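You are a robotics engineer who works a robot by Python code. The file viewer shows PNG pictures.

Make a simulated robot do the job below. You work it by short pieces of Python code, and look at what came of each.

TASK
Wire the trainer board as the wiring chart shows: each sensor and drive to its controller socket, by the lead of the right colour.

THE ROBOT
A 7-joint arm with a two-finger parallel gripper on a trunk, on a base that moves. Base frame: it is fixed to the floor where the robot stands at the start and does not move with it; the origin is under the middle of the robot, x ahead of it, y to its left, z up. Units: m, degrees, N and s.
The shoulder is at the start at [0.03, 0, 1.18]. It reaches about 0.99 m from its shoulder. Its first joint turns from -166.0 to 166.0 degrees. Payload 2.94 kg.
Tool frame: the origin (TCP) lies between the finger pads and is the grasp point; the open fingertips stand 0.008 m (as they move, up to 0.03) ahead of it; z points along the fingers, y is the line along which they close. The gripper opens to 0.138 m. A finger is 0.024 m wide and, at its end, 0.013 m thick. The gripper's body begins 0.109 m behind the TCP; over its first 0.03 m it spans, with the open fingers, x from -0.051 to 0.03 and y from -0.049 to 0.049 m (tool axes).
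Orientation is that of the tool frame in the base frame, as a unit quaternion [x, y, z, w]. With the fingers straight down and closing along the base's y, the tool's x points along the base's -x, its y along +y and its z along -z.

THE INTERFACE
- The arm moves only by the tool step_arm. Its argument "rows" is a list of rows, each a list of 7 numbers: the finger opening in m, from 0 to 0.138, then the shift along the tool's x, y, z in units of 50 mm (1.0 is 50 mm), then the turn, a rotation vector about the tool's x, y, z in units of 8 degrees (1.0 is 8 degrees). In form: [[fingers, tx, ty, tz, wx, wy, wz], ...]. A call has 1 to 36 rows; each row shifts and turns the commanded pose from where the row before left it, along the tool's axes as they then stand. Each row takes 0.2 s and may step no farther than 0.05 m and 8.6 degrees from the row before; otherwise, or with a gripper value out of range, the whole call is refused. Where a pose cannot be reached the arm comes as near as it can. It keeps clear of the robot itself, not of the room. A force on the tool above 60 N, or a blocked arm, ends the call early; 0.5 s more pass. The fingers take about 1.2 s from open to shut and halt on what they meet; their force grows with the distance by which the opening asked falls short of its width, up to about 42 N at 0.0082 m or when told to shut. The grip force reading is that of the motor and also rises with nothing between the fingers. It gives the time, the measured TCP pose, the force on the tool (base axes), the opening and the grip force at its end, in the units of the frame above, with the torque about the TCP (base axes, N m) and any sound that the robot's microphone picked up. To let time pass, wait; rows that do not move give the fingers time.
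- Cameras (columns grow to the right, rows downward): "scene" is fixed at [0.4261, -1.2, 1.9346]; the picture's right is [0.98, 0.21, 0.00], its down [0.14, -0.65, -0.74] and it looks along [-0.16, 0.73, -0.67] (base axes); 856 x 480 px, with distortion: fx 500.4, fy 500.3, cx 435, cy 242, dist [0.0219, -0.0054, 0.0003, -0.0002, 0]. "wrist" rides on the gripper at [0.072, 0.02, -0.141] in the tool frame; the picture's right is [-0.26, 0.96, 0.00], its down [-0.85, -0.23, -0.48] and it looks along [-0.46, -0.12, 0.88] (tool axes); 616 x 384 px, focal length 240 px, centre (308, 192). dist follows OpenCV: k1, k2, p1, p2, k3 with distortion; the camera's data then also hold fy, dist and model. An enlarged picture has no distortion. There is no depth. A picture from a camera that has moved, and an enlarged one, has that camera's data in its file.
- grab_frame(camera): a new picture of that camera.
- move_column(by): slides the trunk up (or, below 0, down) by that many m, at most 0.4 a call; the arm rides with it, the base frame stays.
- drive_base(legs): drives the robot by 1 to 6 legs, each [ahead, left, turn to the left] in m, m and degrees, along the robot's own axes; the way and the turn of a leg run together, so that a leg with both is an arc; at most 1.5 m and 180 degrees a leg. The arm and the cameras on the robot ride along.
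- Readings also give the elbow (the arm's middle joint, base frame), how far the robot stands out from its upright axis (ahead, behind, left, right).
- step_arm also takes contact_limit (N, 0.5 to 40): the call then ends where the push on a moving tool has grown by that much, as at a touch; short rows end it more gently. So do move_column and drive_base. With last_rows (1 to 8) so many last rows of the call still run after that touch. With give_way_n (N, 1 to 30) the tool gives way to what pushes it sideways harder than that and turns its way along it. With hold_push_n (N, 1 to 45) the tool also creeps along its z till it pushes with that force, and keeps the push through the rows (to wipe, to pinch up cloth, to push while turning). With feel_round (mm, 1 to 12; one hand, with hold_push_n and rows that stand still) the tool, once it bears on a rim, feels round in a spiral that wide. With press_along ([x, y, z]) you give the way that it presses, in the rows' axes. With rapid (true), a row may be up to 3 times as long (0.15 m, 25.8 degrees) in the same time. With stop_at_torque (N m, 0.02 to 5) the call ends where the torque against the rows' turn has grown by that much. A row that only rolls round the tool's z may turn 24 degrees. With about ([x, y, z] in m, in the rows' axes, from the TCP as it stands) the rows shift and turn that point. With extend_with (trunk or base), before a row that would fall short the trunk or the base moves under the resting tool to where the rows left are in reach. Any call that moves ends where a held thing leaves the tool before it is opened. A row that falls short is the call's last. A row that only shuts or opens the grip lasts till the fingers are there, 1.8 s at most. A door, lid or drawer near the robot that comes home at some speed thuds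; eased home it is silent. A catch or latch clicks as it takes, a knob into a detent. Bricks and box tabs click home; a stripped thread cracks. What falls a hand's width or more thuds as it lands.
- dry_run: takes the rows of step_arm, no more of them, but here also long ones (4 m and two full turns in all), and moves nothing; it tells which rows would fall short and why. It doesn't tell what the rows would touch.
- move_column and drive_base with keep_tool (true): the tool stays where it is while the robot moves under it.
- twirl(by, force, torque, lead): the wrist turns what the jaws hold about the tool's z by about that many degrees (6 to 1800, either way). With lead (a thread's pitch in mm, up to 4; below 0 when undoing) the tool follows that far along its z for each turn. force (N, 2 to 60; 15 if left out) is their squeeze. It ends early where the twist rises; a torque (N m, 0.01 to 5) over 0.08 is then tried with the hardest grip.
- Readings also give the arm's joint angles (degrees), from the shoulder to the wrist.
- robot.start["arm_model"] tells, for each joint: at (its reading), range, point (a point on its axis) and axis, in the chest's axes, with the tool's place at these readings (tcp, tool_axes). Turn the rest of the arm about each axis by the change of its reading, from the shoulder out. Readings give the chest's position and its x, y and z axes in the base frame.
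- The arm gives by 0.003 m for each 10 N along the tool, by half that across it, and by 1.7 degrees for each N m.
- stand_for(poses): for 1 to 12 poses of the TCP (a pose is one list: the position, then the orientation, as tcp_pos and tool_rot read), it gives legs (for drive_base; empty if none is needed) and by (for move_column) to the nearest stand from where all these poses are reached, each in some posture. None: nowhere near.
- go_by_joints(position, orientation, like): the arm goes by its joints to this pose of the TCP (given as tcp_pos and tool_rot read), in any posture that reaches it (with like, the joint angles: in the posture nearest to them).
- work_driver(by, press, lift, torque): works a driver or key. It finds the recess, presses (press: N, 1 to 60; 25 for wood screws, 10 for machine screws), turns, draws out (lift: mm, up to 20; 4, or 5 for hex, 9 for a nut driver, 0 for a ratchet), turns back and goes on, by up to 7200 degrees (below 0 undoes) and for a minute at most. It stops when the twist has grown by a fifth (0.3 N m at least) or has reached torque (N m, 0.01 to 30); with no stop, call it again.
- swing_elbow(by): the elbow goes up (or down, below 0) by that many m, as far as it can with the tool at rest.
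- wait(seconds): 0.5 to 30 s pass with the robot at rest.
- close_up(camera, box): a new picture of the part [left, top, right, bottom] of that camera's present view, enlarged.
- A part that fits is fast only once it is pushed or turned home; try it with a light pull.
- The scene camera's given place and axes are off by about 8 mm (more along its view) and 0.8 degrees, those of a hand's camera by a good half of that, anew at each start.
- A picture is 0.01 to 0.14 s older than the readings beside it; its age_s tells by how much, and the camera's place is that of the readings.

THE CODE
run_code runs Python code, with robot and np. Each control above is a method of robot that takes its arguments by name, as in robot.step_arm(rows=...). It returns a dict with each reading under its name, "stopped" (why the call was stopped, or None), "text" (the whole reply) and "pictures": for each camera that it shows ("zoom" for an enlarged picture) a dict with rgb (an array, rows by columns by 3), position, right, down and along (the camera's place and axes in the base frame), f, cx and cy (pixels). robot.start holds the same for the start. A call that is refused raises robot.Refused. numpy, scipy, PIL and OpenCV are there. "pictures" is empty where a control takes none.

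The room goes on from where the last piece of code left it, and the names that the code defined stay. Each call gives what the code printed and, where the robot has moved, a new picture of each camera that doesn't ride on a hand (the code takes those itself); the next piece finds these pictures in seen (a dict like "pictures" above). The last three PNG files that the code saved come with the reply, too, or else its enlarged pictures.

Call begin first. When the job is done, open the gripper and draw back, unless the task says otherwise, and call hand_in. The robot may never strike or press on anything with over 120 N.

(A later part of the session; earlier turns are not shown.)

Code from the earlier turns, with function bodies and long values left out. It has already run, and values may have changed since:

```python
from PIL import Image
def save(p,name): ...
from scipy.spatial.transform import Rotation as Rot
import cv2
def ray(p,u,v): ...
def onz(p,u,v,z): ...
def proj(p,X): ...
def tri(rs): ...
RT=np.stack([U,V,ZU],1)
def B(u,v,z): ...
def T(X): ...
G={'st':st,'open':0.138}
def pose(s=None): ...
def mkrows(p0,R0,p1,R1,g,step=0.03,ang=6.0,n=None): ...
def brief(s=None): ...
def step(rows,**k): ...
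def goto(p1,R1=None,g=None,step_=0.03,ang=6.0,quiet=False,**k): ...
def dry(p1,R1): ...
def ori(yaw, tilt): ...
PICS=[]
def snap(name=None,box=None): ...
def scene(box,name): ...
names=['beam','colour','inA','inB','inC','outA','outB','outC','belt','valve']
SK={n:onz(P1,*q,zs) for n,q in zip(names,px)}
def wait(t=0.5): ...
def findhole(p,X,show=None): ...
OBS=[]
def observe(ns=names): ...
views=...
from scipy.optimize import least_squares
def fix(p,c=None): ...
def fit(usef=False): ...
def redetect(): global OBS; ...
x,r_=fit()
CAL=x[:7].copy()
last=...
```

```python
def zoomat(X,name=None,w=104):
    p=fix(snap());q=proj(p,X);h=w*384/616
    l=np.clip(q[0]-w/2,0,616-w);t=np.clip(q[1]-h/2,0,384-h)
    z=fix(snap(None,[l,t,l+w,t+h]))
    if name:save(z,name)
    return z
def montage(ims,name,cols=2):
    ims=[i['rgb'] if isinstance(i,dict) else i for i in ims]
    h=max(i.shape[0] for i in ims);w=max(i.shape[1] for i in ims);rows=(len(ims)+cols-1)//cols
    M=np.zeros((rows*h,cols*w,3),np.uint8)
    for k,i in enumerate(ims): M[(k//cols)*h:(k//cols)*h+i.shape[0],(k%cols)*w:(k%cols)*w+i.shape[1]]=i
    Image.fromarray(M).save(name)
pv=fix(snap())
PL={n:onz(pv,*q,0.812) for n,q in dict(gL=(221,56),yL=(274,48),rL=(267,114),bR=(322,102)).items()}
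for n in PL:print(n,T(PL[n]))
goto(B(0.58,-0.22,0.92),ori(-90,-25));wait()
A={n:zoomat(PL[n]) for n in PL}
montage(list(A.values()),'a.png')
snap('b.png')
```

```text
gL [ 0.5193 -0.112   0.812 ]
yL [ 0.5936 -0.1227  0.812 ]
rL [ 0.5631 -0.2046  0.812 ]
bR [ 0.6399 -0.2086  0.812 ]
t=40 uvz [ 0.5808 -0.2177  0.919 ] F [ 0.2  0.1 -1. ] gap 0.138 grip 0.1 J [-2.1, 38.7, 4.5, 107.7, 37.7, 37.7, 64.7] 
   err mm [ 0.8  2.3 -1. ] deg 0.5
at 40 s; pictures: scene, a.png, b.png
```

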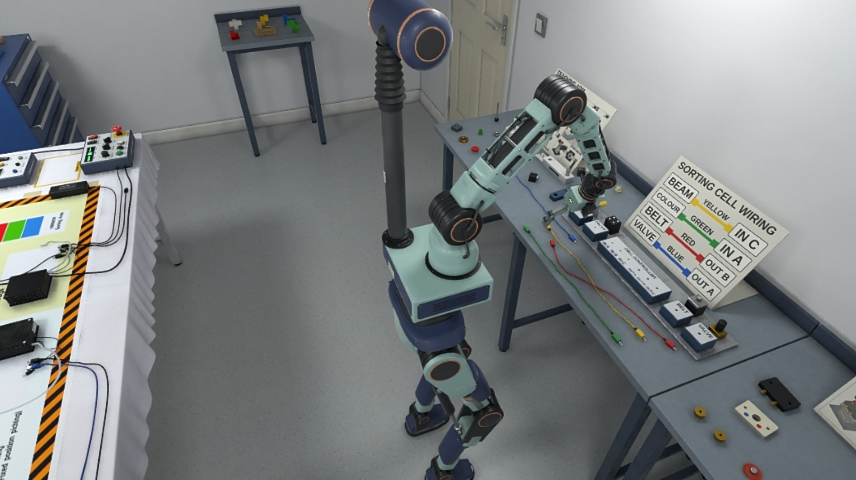

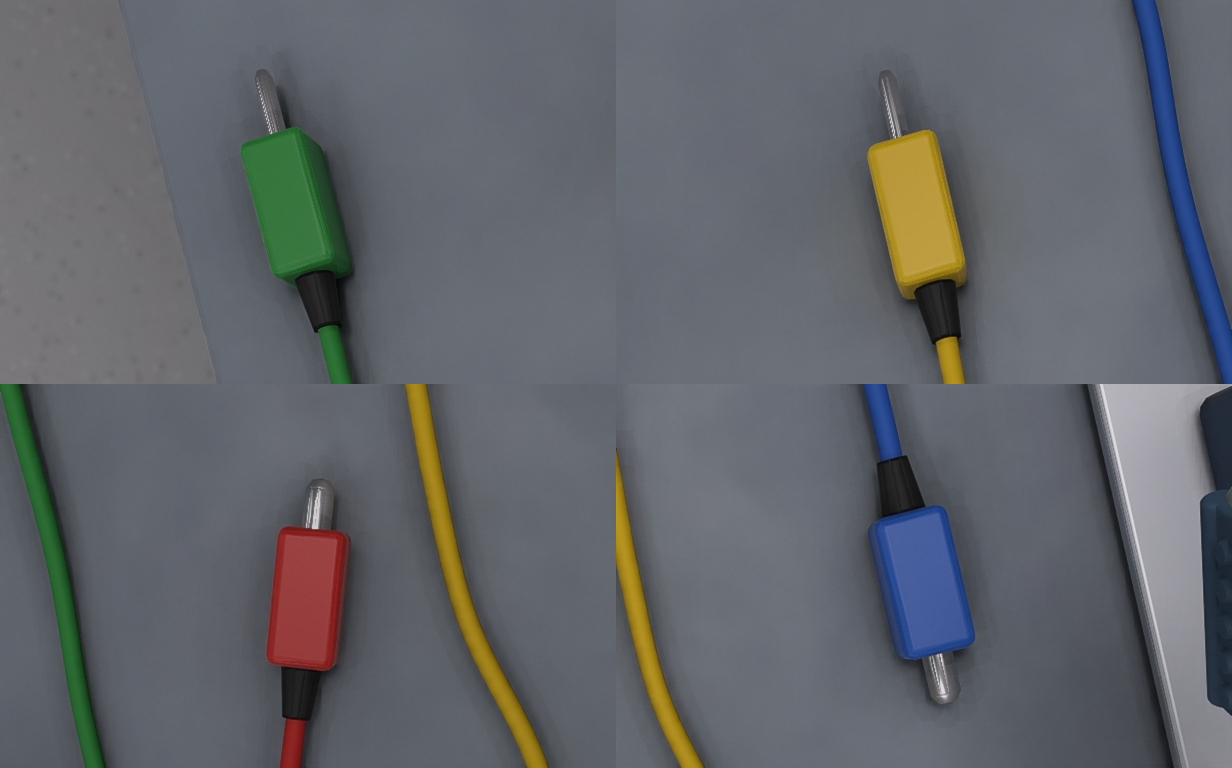

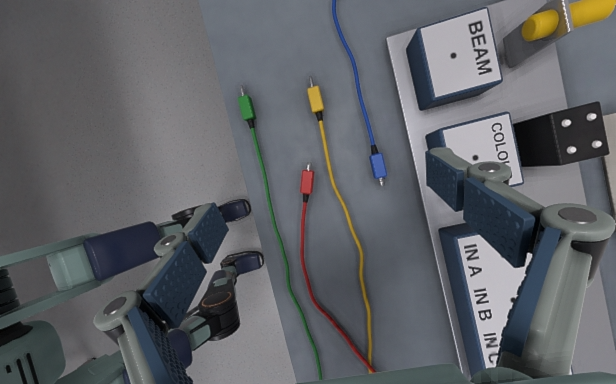

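```python
goto(B(0.58,-0.25,0.92),ori(-90,-25),g=0.04)
goto(B(0.58,-0.33,0.93),ori(-90,-45),g=0.04);wait();brief()
snap('b.png')
A2={n:zoomat(PL[n]) for n in PL}
montage(list(A2.values()),'a.png')
```

```text
t=41 uvz [ 0.5788 -0.2525  0.9217] F [-0.5 -1.1 -0.5] gap 0.04 grip 0.4 J [2.2, 38.0, 4.6, 109.2, 38.1, 38.3, 60.1] 
   err mm [-1.2 -2.5  1.7] deg 0.55
t=42 uvz [ 0.5793 -0.3286  0.9294] F [ 0.   0.4 -0.3] gap 0.04 grip 0.0 J [24.2, 46.6, 9.7, 102.8, 44.4, 56.1, 39.4] 
   err mm [-0.7  1.4 -0.6] deg 0.33
t=43 uvz [ 0.5795 -0.3289  0.9294] F [-0.2  0.1  0. ] gap 0.04 grip 0.1 J [24.2, 46.5, 9.7, 102.9, 44.4, 56.0, 39.5]
at 43 s; pictures: scene, b.png, a.png
```

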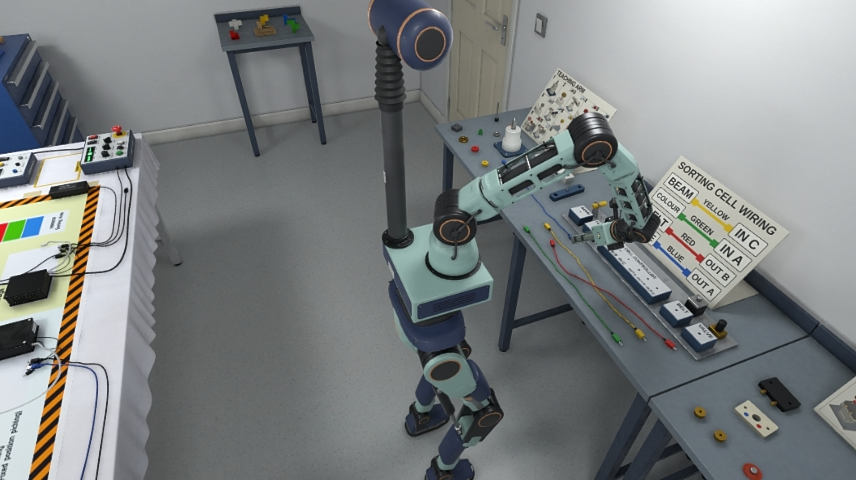

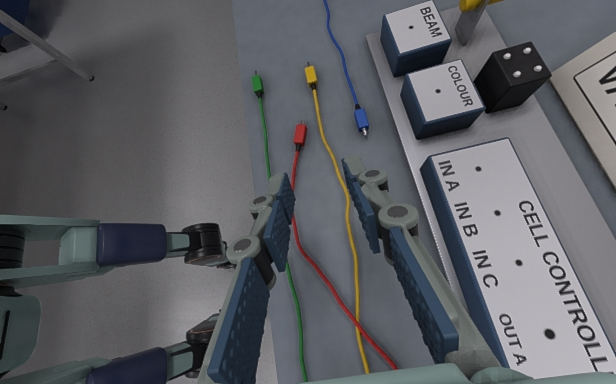

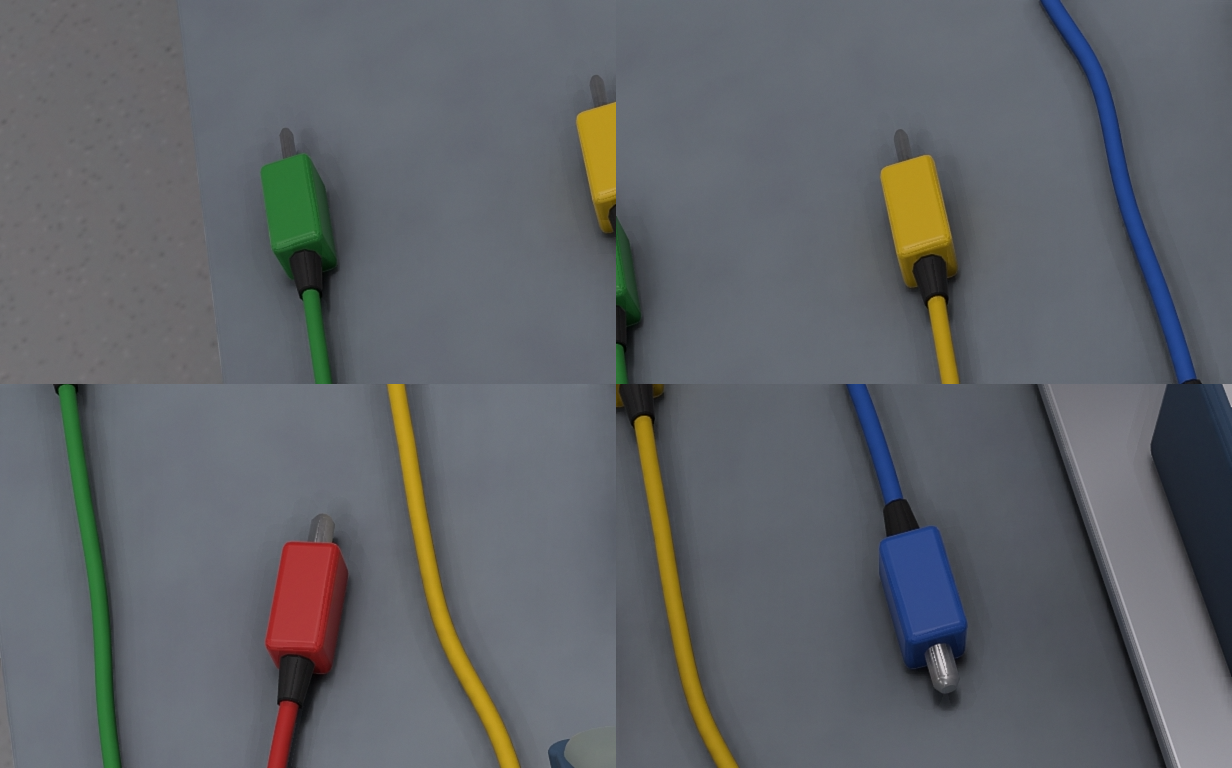

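```python
d1=dict(gL=[(262,70),(328,326)],yL=[(270,71),(331,340)],rL=[(321,95),(296,334)],bR=[(328,321),(275,75)])
d2=dict(gL=[(286,129),(311,292)],yL=[(284,130),(320,298)],rL=[(322,131),(289,320)],bR=[(329,307),(279,117)])
for n in d1:
    a,e1=tri([ray(A[n],*d1[n][0]),ray(A2[n],*d2[n][0])]);b,e2=tri([ray(A[n],*d1[n][1]),ray(A2[n],*d2[n][1])])
    print(n,T(a),T(b),np.linalg.norm(a-b),e1[0],e2[0])
# red top face corners
for a,b in [((284,147),(287,161)),((346,151),(334,162)),((272,274),(269,257)),((332,279),(323,261))]:
    print(T(tri([ray(A['rL'],*a),ray(A2['rL'],*b)])[0]))
step([[0.014,0,0,0,0,0,0]]*3);wait();brief()
z=fix(snap('a.png',[240,130,400,230]))
scene([560,200,660,260],'b.png')
```

```text
gL [ 0.5145 -0.0855  0.8059] [ 0.515  -0.1351  0.8064] 0.0495703179325426 0.00014259092756372418 0.0001569826051902184
yL [ 0.5917 -0.098   0.8063] [ 0.5912 -0.148   0.8077] 0.05010640006979981 0.00023667935969140478 0.00027906637947253425
rL [ 0.5686 -0.1875  0.8068] [ 0.5535 -0.2302  0.8065] 0.04521782742542138 0.0004603670318017865 0.00028369154023592254
bR [ 0.6389 -0.2323  0.8064] [ 0.6393 -0.1868  0.8081] 0.045514842061334014 0.00036312941985916324 0.00018894985840084758
[ 0.5602 -0.1955  0.8112]
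[ 0.5707 -0.199   0.8115]
[ 0.5527 -0.2178  0.8125]
[ 0.5634 -0.2213  0.8114]
t=44 uvz [ 0.5795 -0.3289  0.9294] F [-0.  -0.1  0.2] gap 0.0142 grip 0.0 J [24.2, 46.5, 9.7, 102.9, 44.4, 56.0, 39.5]
at 44 s; pictures: scene, a.png, b.png
```

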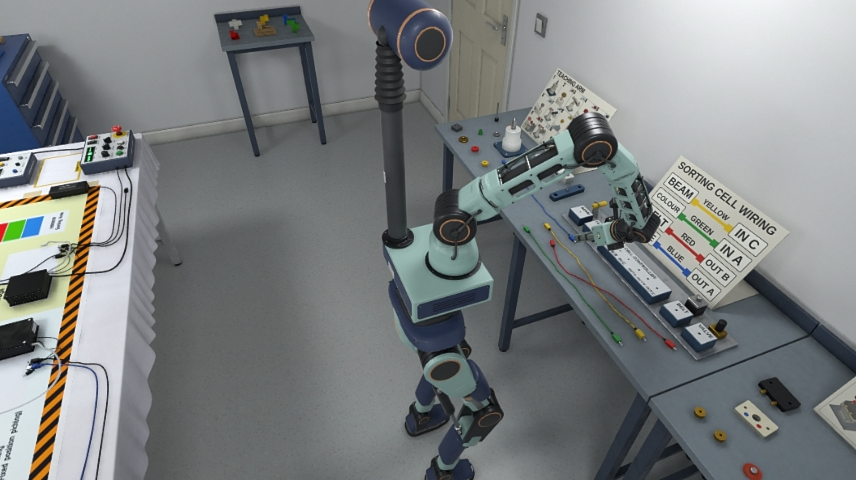

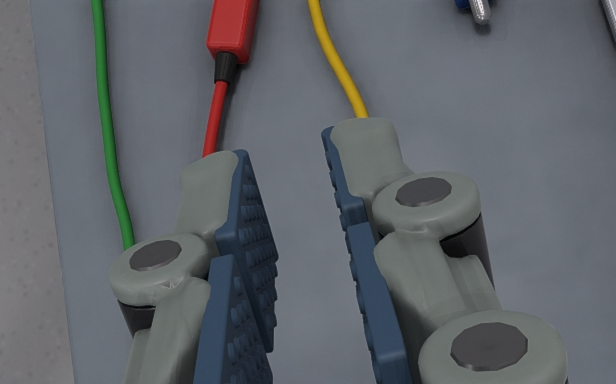

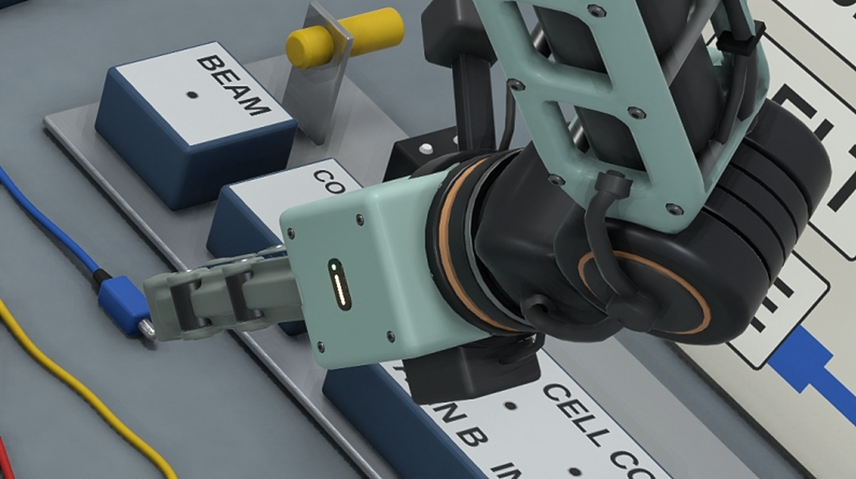

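```python
def totool(z):
    p,R=z['pose'];q=dict(z)
    q['position']=R.T@(z['position']-p)
    for k in('right','down','along'):q[k]=R.T@z[k]
    return q
zt=totool(z);print(zt['position'],zt['right'],zt['down'],zt['along'])
def onplane(p,u,v,n,d0):
    o,d=ray(p,u,v);n=np.array(n,float);return o+d*(d0-o@n)/(d@n)
for q in [(247,150),(323,129),(238,228),(345,205),(277,260),(275,350)]:
    print(q,onplane(zt,*q,[1,0,0],0.012),onplane(zt,*q,[1,0,0],0.010),onplane(zt,*q,[0,1,0],-0.0071))
im=z['rgb'].copy()
for y in(-0.0071,0.0071):
  for x_ in (-0.012,0.012):
    for zz in(-0.02,-0.01,0,0.01,0.02,0.03):
        q=proj(zt,[x_,y,zz]);cv2.circle(im,(int(q[0]),int(q[1])),2,(255,255,0) if zz==0 else (255,0,0),-1)
Image.fromarray(im).resize((1232,768)).save('a.png')
```

```text
[ 0.075   0.0131 -0.1343] [-0.258   0.9661  0.0003] [-0.8519 -0.2274 -0.4717] [-0.4557 -0.1219  0.8818]
(247, 150) [ 0.012  -0.0066  0.0233] [ 0.01   -0.0072  0.0283] [ 0.0105 -0.0071  0.0271]
(323, 129) [0.012  0.0078 0.0243] [0.01   0.0076 0.0294] [-0.1661 -0.0071  0.4732]
(238, 228) [ 0.012  -0.0076 -0.0073] [ 0.01   -0.0083 -0.0033] [ 0.0135 -0.0071 -0.0104]
(345, 205) [ 0.012   0.0093 -0.0081] [ 0.01    0.0092 -0.0041] [-0.2622 -0.0071  0.5415]
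(277, 260) [ 0.012  -0.0015 -0.0202] [ 0.01   -0.002  -0.0165] [-0.0119 -0.0071  0.0232]
(275, 350) [ 0.012  -0.0021 -0.042 ] [ 0.01   -0.0026 -0.0391] [-0.0086 -0.0071 -0.0118]
at 44 s; pictures: a.png
```

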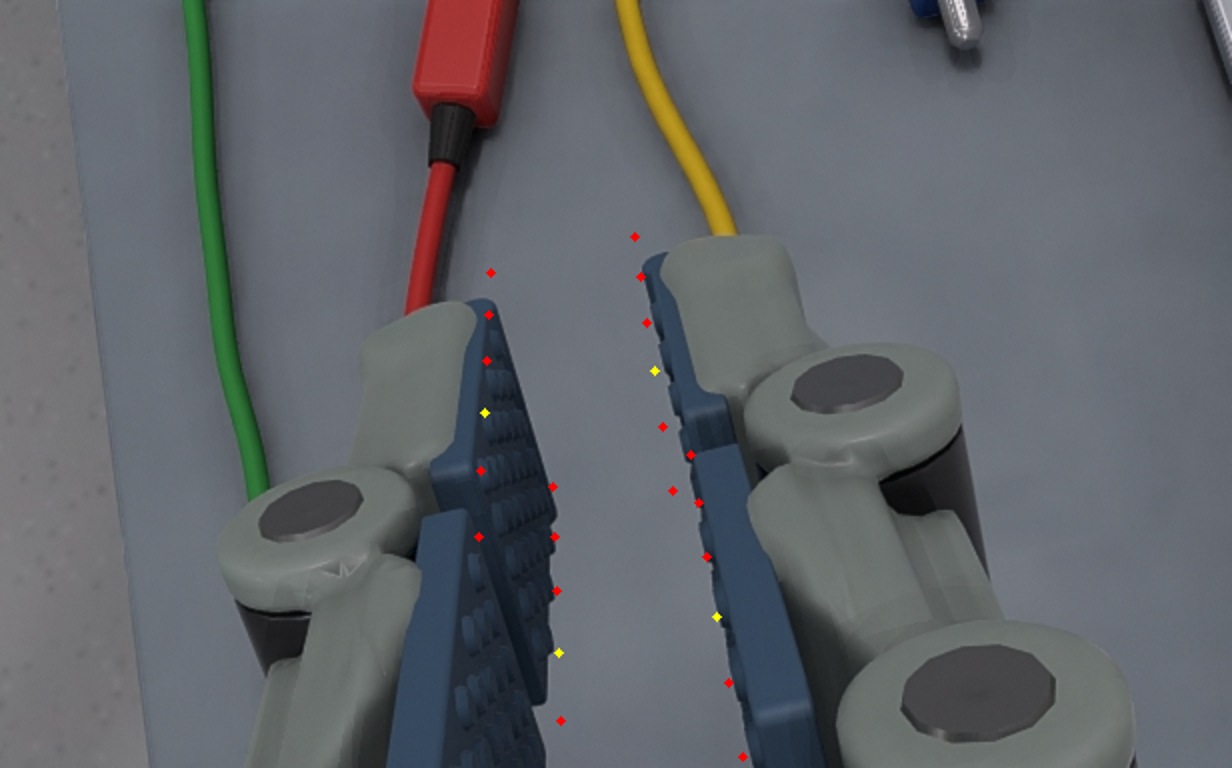

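```python
def go(p1,R1=None,g=None,tol=0.0005,**k):
    p1=np.array(p1)
    if R1 is None:R1=pose()[1]
    s=goto(p1,R1,g,quiet=True,**k)
    if s['stopped']: brief(); return s
    wait()
    for i in range(2):
        p,R=pose()
        if np.linalg.norm(p-p1)<tol and np.degrees(Rot.from_matrix(R.T@R1).magnitude())<0.3:break
        if np.linalg.norm(p-p1)>0.006: print('BIG ERROR');break
        s=goto(p1,R1,g,quiet=True);wait()
    p,R=pose();brief();print('   err mm',(T(p-p1)*1000).round(1),'deg',np.degrees(Rot.from_matrix(R.T@R1).magnitude()).round(2))
    return s
# lowest fingertip corner in tool frame (guess)
cA=np.array([-0.012,0,0.027])
R=ori(-90,-45)
pv=fix(PICS[-2]) if PICS[-2]['f']<300 else None
tgt=B(0.545,-0.165,0.83)-R@cA
print(dry(tgt,R))
go(tgt,R)
snap('a.png')
```

```text
every row is in reach
t=48 uvz [ 0.5451 -0.1772  0.8588] F [-0.1  0.1 -0.2] gap 0.0142 grip 0.2 J [15.6, 54.4, 20.2, 111.3, 58.4, 34.2, 32.5] 
   err mm [ 0.1 -1.5  1.2] deg 0.63
at 48 s; pictures: scene, a.png
```

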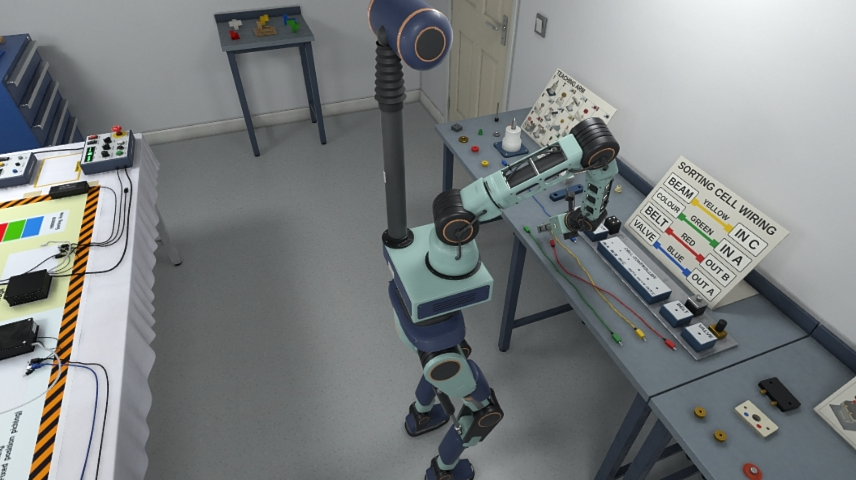

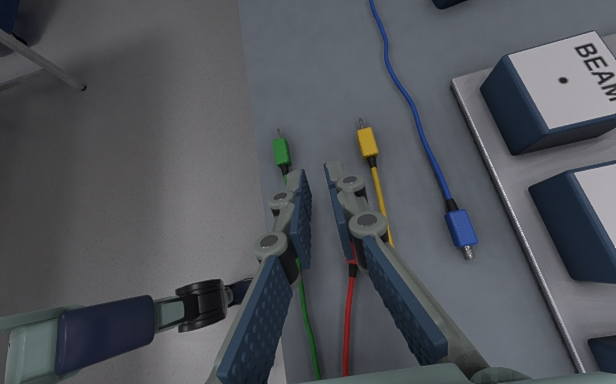

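```python
def perr(p1,R1):
    p,R=pose();print('  t',G['st']['clock'],'err',(T(p-p1)*1000).round(1),T(np.degrees(Rot.from_matrix(R@R1.T).as_rotvec())).round(2),G['st']['joint angles'])
perr(tgt,R);wait(1);perr(tgt,R)
step([[0.014,0,0,0,0,0,0]]*2);perr(tgt,R);wait();perr(tgt,R)
for i in range(4):
    goto(tgt,R,quiet=True);perr(tgt,R);wait();perr(tgt,R)
```

```text
t 48.5 err [ 0.1 -1.5  1.2] [-0.03  0.42  0.46] [15.6, 54.4, 20.2, 111.3, 58.4, 34.2, 32.5]
  t 49.5 err [ 0.1 -1.5  1.2] [-0.03  0.42  0.46] [15.6, 54.4, 20.2, 111.3, 58.4, 34.2, 32.5]
  t 49.9 err [ 0.1 -1.5  1.3] [-0.03  0.42  0.46] [15.6, 54.4, 20.2, 111.3, 58.4, 34.2, 32.5]
  t 50.4 err [ 0.1 -1.5  1.2] [-0.03  0.42  0.46] [15.6, 54.4, 20.2, 111.3, 58.4, 34.2, 32.5]
  t 50.9 err [ 0.8  0.7 -1.6] [-0.08 -0.06 -0.12] [16.0, 54.6, 21.1, 111.9, 59.5, 32.7, 31.3]
  t 51.4 err [ 0.6  0.6 -1.6] [-0.08 -0.06 -0.12] [16.0, 54.6, 21.0, 111.9, 59.5, 32.7, 31.3]
  t 52.1 err [-0.5  0.5 -0.8] [ 0.17 -0.21 -0.14] [16.6, 54.6, 21.3, 112.1, 59.7, 33.0, 30.7]
  t 52.6 err [-0.5  0.5 -0.8] [ 0.17 -0.21 -0.14] [16.6, 54.6, 21.3, 112.1, 59.7, 33.0, 30.7]
  t 53.3 err [ 0.8 -0.5  0.1] [-0.17 -0.11 -0.14] [16.0, 54.2, 20.9, 111.9, 59.3, 33.1, 31.7]
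  t 53.8 err [ 0.3 -0.4  0.1] [-0.11 -0.    0.01] [16.0, 54.2, 20.9, 112.0, 59.3, 33.0, 31.6]
  t 54.1 err [ 0.3 -0.4  0.1] [-0.11 -0.    0.01] [16.0, 54.2, 20.9, 112.0, 59.3, 33.0, 31.6]
  t 54.6 err [ 0.3 -0.4  0.1] [-0.11 -0.    0.01] [16.0, 54.2, 20.9, 112.0, 59.3, 33.0, 31.6]
at 55 s; pictures: scene
```

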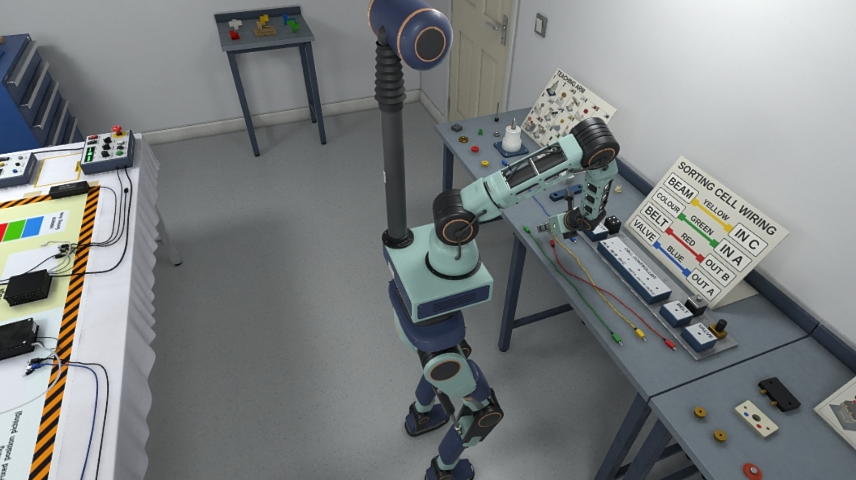

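```python
def go(p1,R1=None,g=None,tol=0.0006,tries=4,**k):
    p1=np.array(p1)
    if R1 is None:R1=pose()[1]
    s=goto(p1,R1,g,quiet=True,**k)
    if s['stopped']: brief(); return s
    wait()
    for i in range(tries):
        p,R=pose()
        rv=Rot.from_matrix(R.T@R1).as_rotvec()
        if np.linalg.norm(p-p1)<tol and np.degrees(np.linalg.norm(rv))<0.3:break
        if np.linalg.norm(p-p1)>0.006: print('BIG ERROR');break
        s=goto(p+(p1-p)*0.55,R@Rot.from_rotvec(rv*0.55).as_matrix(),g,quiet=True);wait()
    p,R=pose();brief();print('   err mm',(T(p-p1)*1000).round(1),'deg',np.degrees(Rot.from_matrix(R.T@R1).magnitude()).round(2))
    return s
def shift(d,n=1,g=None,**k):
    # d in table axes
    p,R=pose();t=R.T@B(*d)/n/0.05
    g=G['open'] if g is None else g
    return step([[float(g),*map(float,t),0,0,0]]*n,**k)
shift([0,0,-0.018],2);brief()
s=shift([0,0,-0.024],24,contact_limit=3);print(s['text'])
wait();brief();p,R=pose();print('corner',T(p+R@cA))
snap('a.png',[220,110,420,235])
shift([0,0,0.04],2);brief()
```

```text
t=55 uvz [ 0.5444 -0.1748  0.8392] F [ 0.1  0.2 -0.1] gap 0.0142 grip 0.0 J [16.4, 57.0, 21.2, 111.0, 59.9, 31.8, 29.6] 
clock: 58.6
tcp_pos: [0.5526, 0.1481, 0.8286]
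tool_rot: [0.444, 0.81, 0.184, -0.335]
force: [-0.2, 0.0, 0.2]
wrist_torque: [0.01, 0.03, 0.03]
finger_gap: 0.0142
grip_force: 0.2
joint angles: [16.4, 58.9, 21.3, 110.1, 60.2, 31.1, 28.5]
elbow: [0.6041, -0.1597, 1.3397]
joints allow a turn about the tool's z of: [150.0, -300.0]
trunk travel left (down, up): [-0.4, 0.054]
robot x, y, heading: [0.2708, -0.2735, 32.9]
stands out: [0.515, 0.283, 0.283, 0.283]
chest position: [0.273, -0.2759, 1.1805]
chest axes: [[0.8419, 0.5397, 0.0], [-0.5397, 0.8419, 0.0], [0.0, 0.0, 1.0]]
stopped in row 14: the force on the tool changed by as much as was asked; the commanded pose now lies on the row's line, as far along as the tool got
t=59 uvz [ 0.545  -0.1739  0.8286] F [0.2 0.1 0.6] gap 0.0142 grip 0.1 J [16.4, 58.9, 21.3, 110.1, 60.2, 31.1, 28.5] 
corner [ 0.5451 -0.1633  0.801 ]
t=60 uvz [ 0.5427 -0.1748  0.8685] F [-0.2 -0.1  0. ] gap 0.0142 grip 0.1 J [15.9, 52.5, 20.8, 112.8, 59.1, 33.5, 32.7]
at 60 s; pictures: scene, a.png
```

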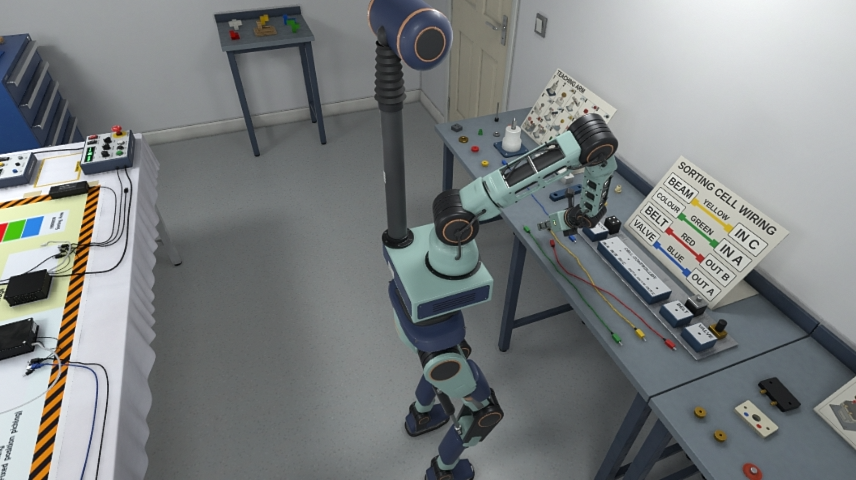

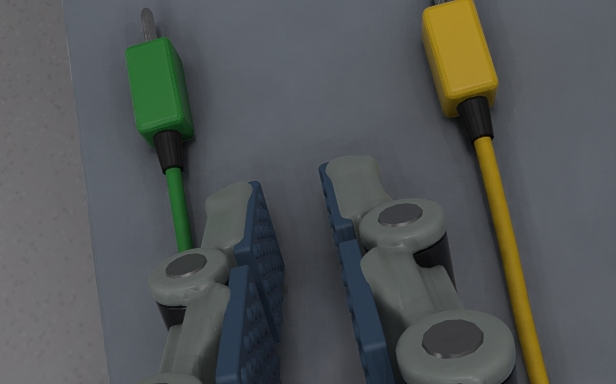

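```python
from scipy.spatial import ConvexHull
def cmask(rgb,c):
    a=cv2.GaussianBlur(rgb,(0,0),0.7);h=cv2.cvtColor(a,cv2.COLOR_RGB2HSV).astype(int);Hh,S,Vv=h[...,0],h[...,1],h[...,2]
    if c=='r':m=((Hh<10)|(Hh>168))&(S>95)&(Vv>35)
    if c=='y':m=(Hh>15)&(Hh<35)&(S>95)&(Vv>45)
    if c=='g':m=(Hh>50)&(Hh<85)&(S>95)&(Vv>30)
    if c=='b':m=(Hh>106)&(Hh<122)&(S>135)&(Vv>60)
    return cv2.morphologyEx(m.astype(np.uint8),cv2.MORPH_CLOSE,np.ones((3,3),np.uint8))
k_=np.arange(120)+.5;ph=np.arccos(1-2*k_/120);th=np.pi*(1+5**.5)*k_
SPH=np.r_[np.stack([np.cos(th)*np.sin(ph),np.sin(th)*np.sin(ph),np.cos(ph)],1),np.eye(3),-np.eye(3)]
DIM=dict(L=0.025,W=0.013,r=0.0015)
def bodypts(L,W,r):
    c=np.array([[a*(L/2-r),b*(W/2-r),d*(W/2-r)] for a in(-1,1) for b in(-1,1) for d in(-1,1)])
    return (c[:,None]+r*SPH[None]).reshape(-1,3)
def projn(p,X):
    X=X-p['position'];z=X@p['along']
    return np.stack([p['cx']+p['f']*(X@p['right'])/z,p['cy']+p['f']*(X@p['down'])/z],1)
def hull(p,c,Rp,dim=None):
    q=projn(p,c+bodypts(**(dim or DIM))@Rp.T);return q,ConvexHull(q)
def sdist(pts,h): return (pts@h.equations[:,:2].T+h.equations[:,2]).max(1)
def contour(p,col,c):
    m=cmask(p['rgb'],col);s=p['f']/((c-p['position'])@p['along'])
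    k=int(s*0.0062)|1
    mo=cv2.morphologyEx(m,cv2.MORPH_OPEN,cv2.getStructuringElement(cv2.MORPH_ELLIPSE,(k,k)))
    n,lab,stt,cen=cv2.connectedComponentsWithStats(mo)
    if n<2: return None,None
    q=proj(p,c);i=1+np.argmin(np.linalg.norm(cen[1:]-q,axis=1))
    m2=m&cv2.dilate((lab==i).astype(np.uint8),np.ones((k//2|1,k//2|1),np.uint8))
    cs,_=cv2.findContours(m2,cv2.RETR_EXTERNAL,cv2.CHAIN_APPROX_NONE)
    return max(cs,key=len)[:,0].astype(float),cen[i]
def Rflat(yaw): return RT@Rot.from_euler('z',yaw,degrees=True).as_matrix()
PINL=dict(r=0.0105,b=0.0105,g=0.015,y=0.015)
def overlay(p,c,Rp,col,extra=()):
    im=np.ascontiguousarray(p['rgb'].copy());q,h=hull(p,c,Rp)
    cv2.polylines(im,[(q[h.vertices]*16).astype(np.int32)],True,(255,255,255),1,cv2.LINE_AA,4)
    for a in (DIM['L']/2+PINL[col],-DIM['L']/2-0.01):
        t=proj(p,c+Rp[:,0]*a);cv2.circle(im,(int(t[0]*16),int(t[1]*16)),32,(255,0,255),-1,cv2.LINE_AA,4)
    for X in extra:
        t=proj(p,X);cv2.drawMarker(im,(int(round(t[0])),int(round(t[1]))),(0,255,255),cv2.MARKER_CROSS,12,1)
    return im
YAW=dict(gL=90.5,yL=89.5,rL=70.5,bR=-90.5)
for n in PL:PL[n][2]=0.8065
cs={n:[contour(V_[n],n[0],PL[n])[0] for V_ in(A,A2)] for n in PL}
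def res(x):
    dim=dict(L=x[0],W=x[1],r=x[2]);out=[]
    for i,n in enumerate(cs):
        c=x[3+4*i:6+4*i];Rp=Rflat(x[6+4*i]*1000)
        for V_,ct in zip((A,A2),cs[n]): out.append(sdist(ct,hull(V_[n],c,Rp,dim)[1])+0.5)
    return np.concatenate(out)
x0=np.r_[0.025,0.013,0.0015,np.concatenate([np.r_[PL[n],YAW[n]/1000] for n in cs])]
s=least_squares(res,x0,loss='soft_l1',x_scale=0.001,diff_step=None);s=least_squares(res,s.x,loss='cauchy',x_scale=0.001)
print(s.x[:3]*1000);DIM=dict(L=s.x[0],W=s.x[1],r=s.x[2])
ims=[]
for i,n in enumerate(cs):
    PL[n]=s.x[3+4*i:6+4*i];YAW[n]=s.x[6+4*i]*1000;print(n,T(PL[n]),YAW[n]);ims.append(overlay(A[n],PL[n],Rflat(YAW[n]),n[0]))
montage(ims,'a.png')
```

```text
[25.9967 12.7463  2.2265]
gL [ 0.5146 -0.1122  0.8059] 90.85186273641312
yL [ 0.5912 -0.1244  0.8061] 89.66339963553688
rL [ 0.5614 -0.2086  0.8071] 70.44530935901265
bR [ 0.6401 -0.2097  0.8063] -89.89123583204558
at 60 s; pictures: a.png
```

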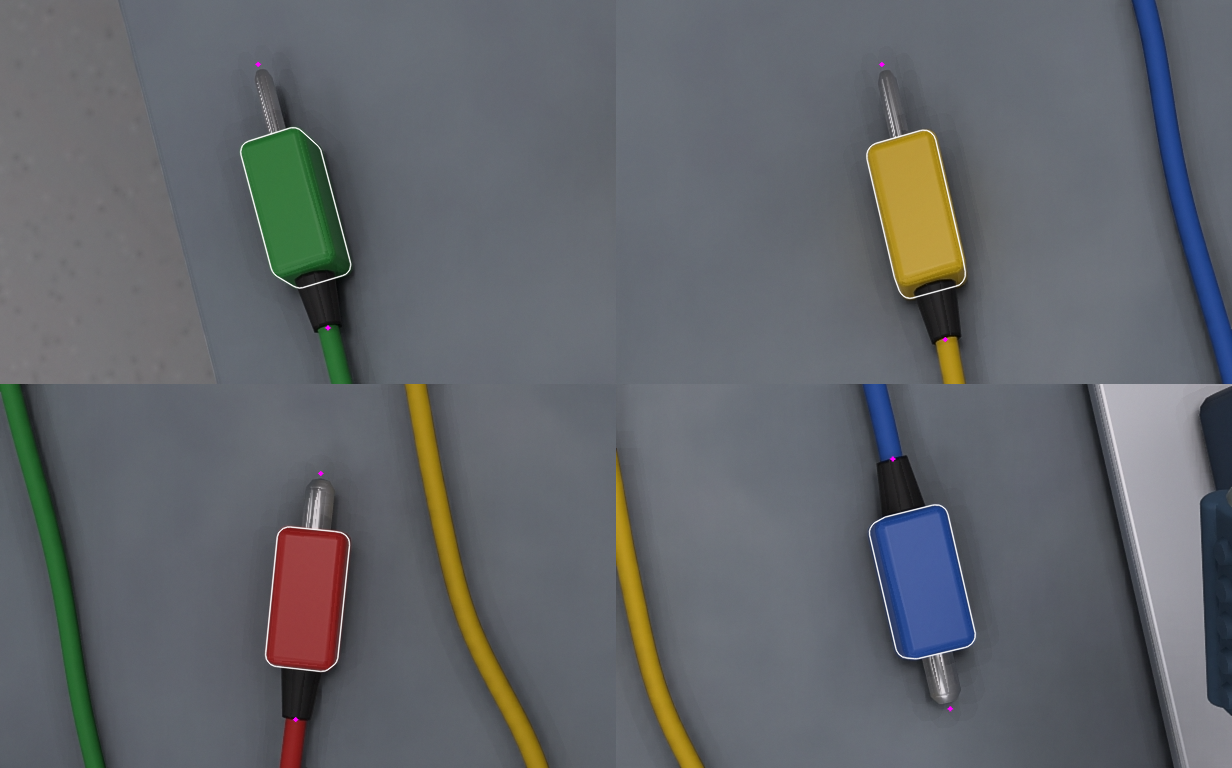

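```python
PINL=dict(r=0.0095,b=0.0095,g=0.014,y=0.014)
def fitflat(n,z,zfix=0.8064):
    ct,cen=contour(z,n[0],PL[n])
    c0=onz(z,*cen,zfix)
    def res(x): return sdist(ct,hull(z,np.r_[x[:2],zfix],Rflat(x[2]*1000))[1])+0.5
    s=least_squares(res,np.r_[c0[:2],YAW[n]/1000],loss='soft_l1',x_scale=0.001);s=least_squares(res,s.x,loss='cauchy',x_scale=0.001)
    c=np.r_[s.x[:2],zfix];print(n,'fit',T(c),round(s.x[2]*1000,1),'moved mm',(T(c-PL[n])*1000).round(1),'med res',np.median(abs(s.fun)).round(2))
    PL[n]=c;YAW[n]=s.x[2]*1000
    return overlay(z,c,Rflat(YAW[n]),n[0])
TH=45
def pickpose(n,h=0.0,pA=-0.0065):
    R=ori(YAW[n]+180,-TH);pd=Rflat(YAW[n])[:,0]
    a=PL[n]+pd*pA;a[2]=0.8022+h
    return a-R@cA,R
def hover(n,h=0.03,g=0.026):
    p,R=pickpose(n,h);d=dry(p,R)
    if 'every row' not in d: print(d);return False
    go(p,R,g=g,tol=0.001)
    z=zoomat(PL[n]);im=fitflat(n,z);montage([im,snap()],'a.png');return True
hover('rL')
scene([510,180,680,290],'b.png')
```

```text
t=64 uvz [ 0.5554 -0.2239  0.8602] F [-0.3 -0.  -0.1] gap 0.0258 grip 0.1 J [31.8, 54.8, 31.0, 122.3, 84.8, 19.7, 12.1] 
   err mm [-0.3  0.8  0.4] deg 0.19
rL fit [ 0.5617 -0.2063  0.8064] 69.9 moved mm [ 0.3  2.3 -0.7] med res 0.78
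at 64 s; pictures: scene, a.png, b.png
```

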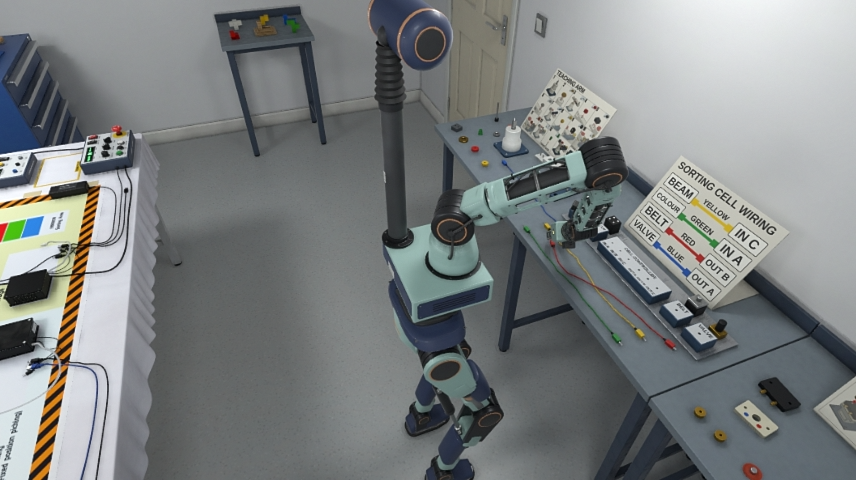

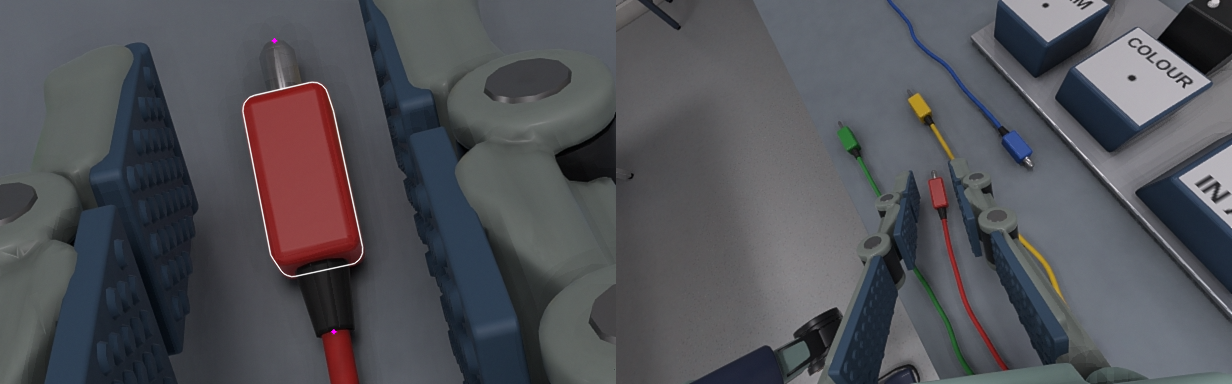

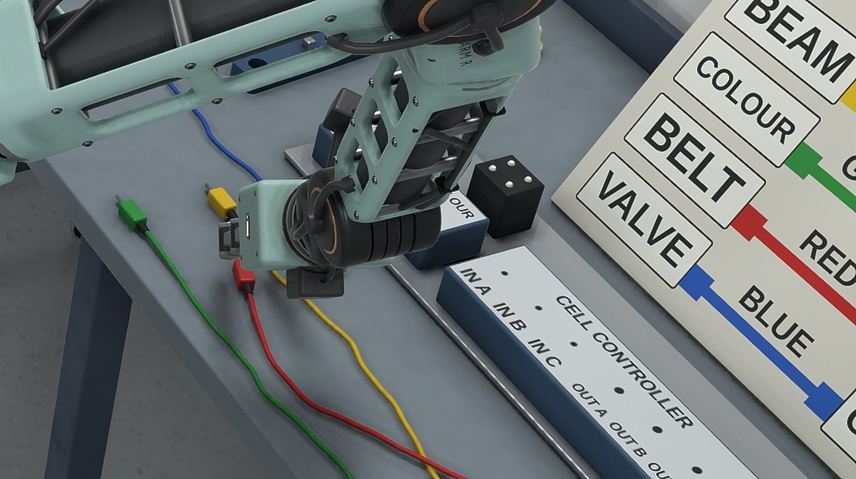

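```python
def descend(n):
    p,R=pickpose(n,0.005);go(p,R,tol=0.0008,step_=0.012)
    z=zoomat(PL[n]);im=fitflat(n,z)
    p,R=pickpose(n,0.0);go(p,R,tol=0.0007)
    z=zoomat(PL[n]);im2=fitflat(n,z)
    p,R=pose();print('plug in tool',R.T@(PL[n]-p)*1000,'corner',T(p+R@cA))
    montage([im,im2],'a.png')
descend('rL')
```

```text
t=69 uvz [ 0.5562 -0.2221  0.8339] F [-0.2  0.1 -0.3] gap 0.0258 grip 0.1 J [32.2, 59.4, 31.4, 120.8, 89.9, 18.0, 4.9] 
   err mm [ 0.3  0.3 -0.9] deg 0.05
rL fit [ 0.561  -0.2051  0.8064] 69.8 moved mm [-0.7  1.2  0. ] med res 0.67
t=74 uvz [ 0.555  -0.2208  0.8294] F [-0.4 -0.1  0. ] gap 0.0258 grip 0.8 J [32.4, 60.7, 31.5, 120.5, 91.6, 18.2, 2.3] 
   err mm [-0.1  0.4 -0.4] deg 0.29
rL fit [ 0.5612 -0.207   0.8064] 69.8 moved mm [ 0.2 -1.9  0. ] med res 0.82
plug in tool [-5.7343  1.0998 26.8971] corner [ 0.5587 -0.2107  0.8019]
at 74 s; pictures: scene, a.png
```

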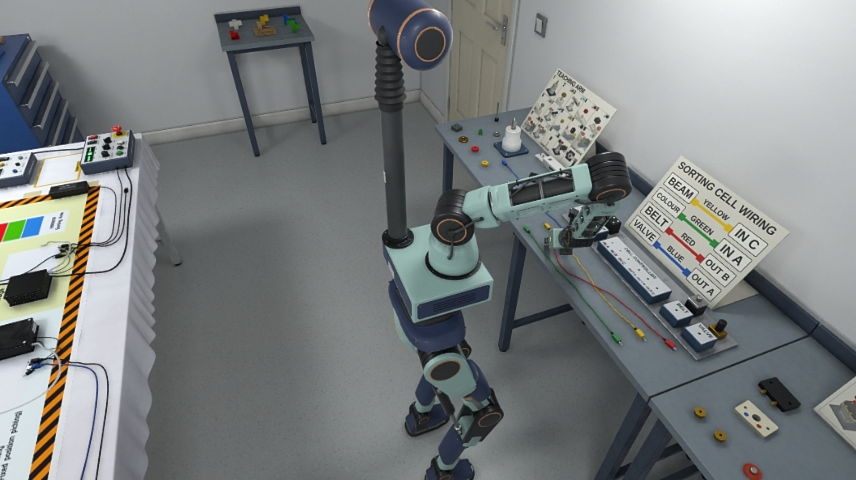

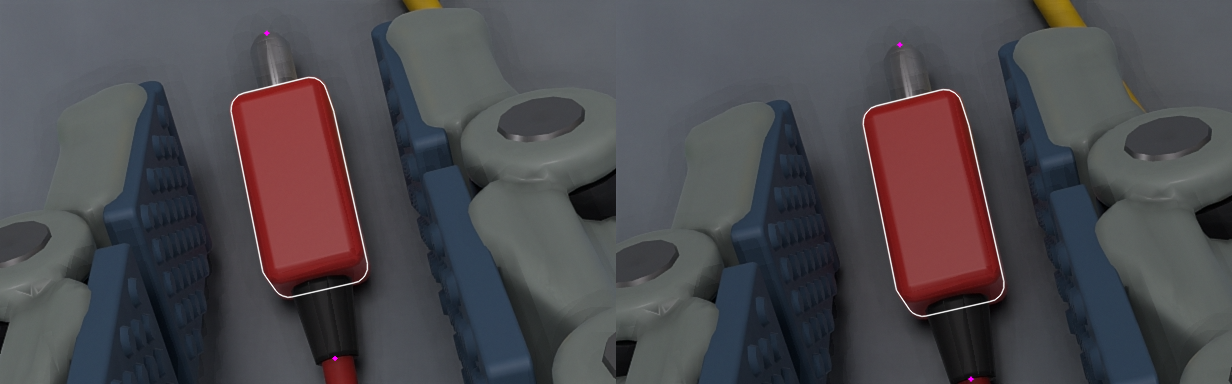

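```python
def rel(n):
    p,R=pose();d=Rflat(YAW[n]).T@(PL[n]-(p+R@cA));print('plug centre from corner (along,side,up) mm',(d*1000).round(1));return d
def nudge(n,want=0.0068):
    for i in range(3):
        d=rel(n)
        e=np.array([d[0]-want,d[1],0])
        if abs(e[0])<0.0008 and abs(e[1])<0.0013:break
        shift(T(Rflat(YAW[n])@e*0.7));wait();z=zoomat(PL[n]);im=fitflat(n,z)
nudge('rL')
def close():
    step([[0.016,0,0,0,0,0,0]]);step([[0.010,0,0,0,0,0,0]]);step([[0.0,0,0,0,0,0,0]]*3);wait();brief()
close()
z=zoomat(PL['rL']);im=fitflat('rL',z);rel('rL')
def inhand(n):
    p,R=pose();G['c']=R.T@(PL[n]-p);G['Rp']=R.T@Rflat(YAW[n]);G['n']=n;print('in tool',G['c']*1000,G['Rp'][:,0])
inhand('rL')
shift([0,0,0.03],3);wait();brief()
HB=[255,128,359,193]
z2=totool(fix(snap(None,HB)))
montage([im,overlay(z2,G['c'],G['Rp'],'r')],'a.png')
```

```text
plug centre from corner (along,side,up) mm [ 4.3 -1.1  4.5]
rL fit [ 0.5615 -0.2069  0.8064] 70.0 moved mm [0.3 0.2 0. ] med res 0.45
plug centre from corner (along,side,up) mm [ 6.6 -0.3  4.6]
t=77 uvz [ 0.5553 -0.2231  0.8292] F [ 0.4 -0.4  0.3] gap 0.0134 grip 39.2 J [32.5, 60.6, 31.2, 120.5, 90.8, 18.4, 3.0] 
rL fit [ 0.5616 -0.2069  0.8064] 69.7 moved mm [ 0.1 -0.   0. ] med res 2.08
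plug centre from corner (along,side,up) mm [ 6.7 -0.4  4.7]
in tool [-3.9682  0.4203 28.428 ] [0.7027 0.0056 0.7115]
t=79 uvz [ 0.5555 -0.2234  0.8603] F [0.1 0.4 0.2] gap 0.0134 grip 39.2 J [32.2, 55.1, 31.5, 122.5, 85.6, 19.7, 11.7]
at 79 s; pictures: scene, a.png
```

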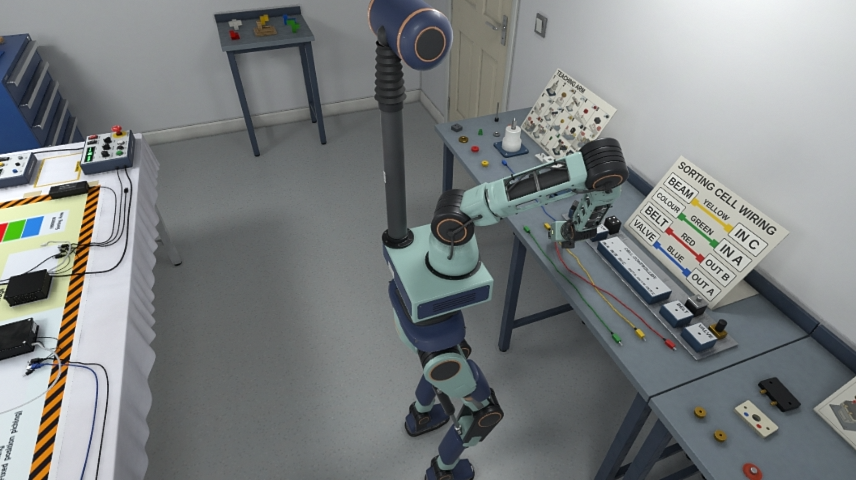

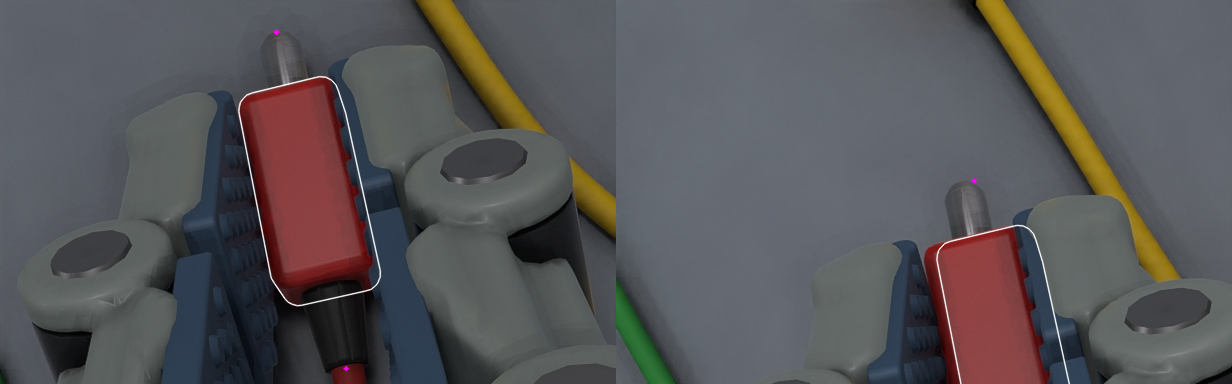

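```python
tt=[totool(p) for p in PICS]
pos=np.array([t['position'] for t in tt]);Ms=np.array([np.stack([t['right'],t['down'],t['along']],1) for t in tt])
print(np.median(pos,0),pos.std(0));print(pos[-6:]);
CM=Rot.from_matrix(Ms).mean().as_matrix();CP=np.median(pos,0)
print(np.degrees((Rot.from_matrix(Ms[-6:])*Rot.from_matrix(CM).inv()).as_rotvec()))
for p in PICS[-3:]:print(p['cx'],p['cy'],p['f'])
def tocam(z):
    q=dict(z);q['position']=CP;q['right'],q['down'],q['along']=CM.T
    return fix(q)
zc=PICS[-2]
l=308-zc['cx']*104/616;t=192-zc['cy']*104/616;print(l,t)
z3=snap(None,[l,t,l+104,t+65])
montage([overlay(tocam(zc),G['c'],G['Rp'],'r'),overlay(tocam(z3),G['c'],G['Rp'],'r')],'a.png')
print(z3['cx'],z3['cy'])
```

```text
[ 0.0725  0.0196 -0.1418] [0.0009 0.0008 0.0009]
[[ 0.0732  0.0202 -0.1422]
 [ 0.0725  0.0201 -0.14  ]
 [ 0.0725  0.0201 -0.14  ]
 [ 0.0726  0.0201 -0.14  ]
 [ 0.0726  0.0201 -0.14  ]
 [ 0.0734  0.0189 -0.1408]]
[[-0.0167  0.0283  0.0267]
 [-0.1216  0.031   0.0659]
 [-0.1216  0.031   0.0659]
 [-0.1241  0.0152  0.07  ]
 [-0.1241  0.0152  0.07  ]
 [ 0.0404 -0.0245 -0.0234]]
308.0 192.0 240.4
245.2 228.7 1424.1
313.9 378.1 1420.4
266.6025974025974 153.3883116883117
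245.4 228.0
at 79 s; pictures: a.png
```

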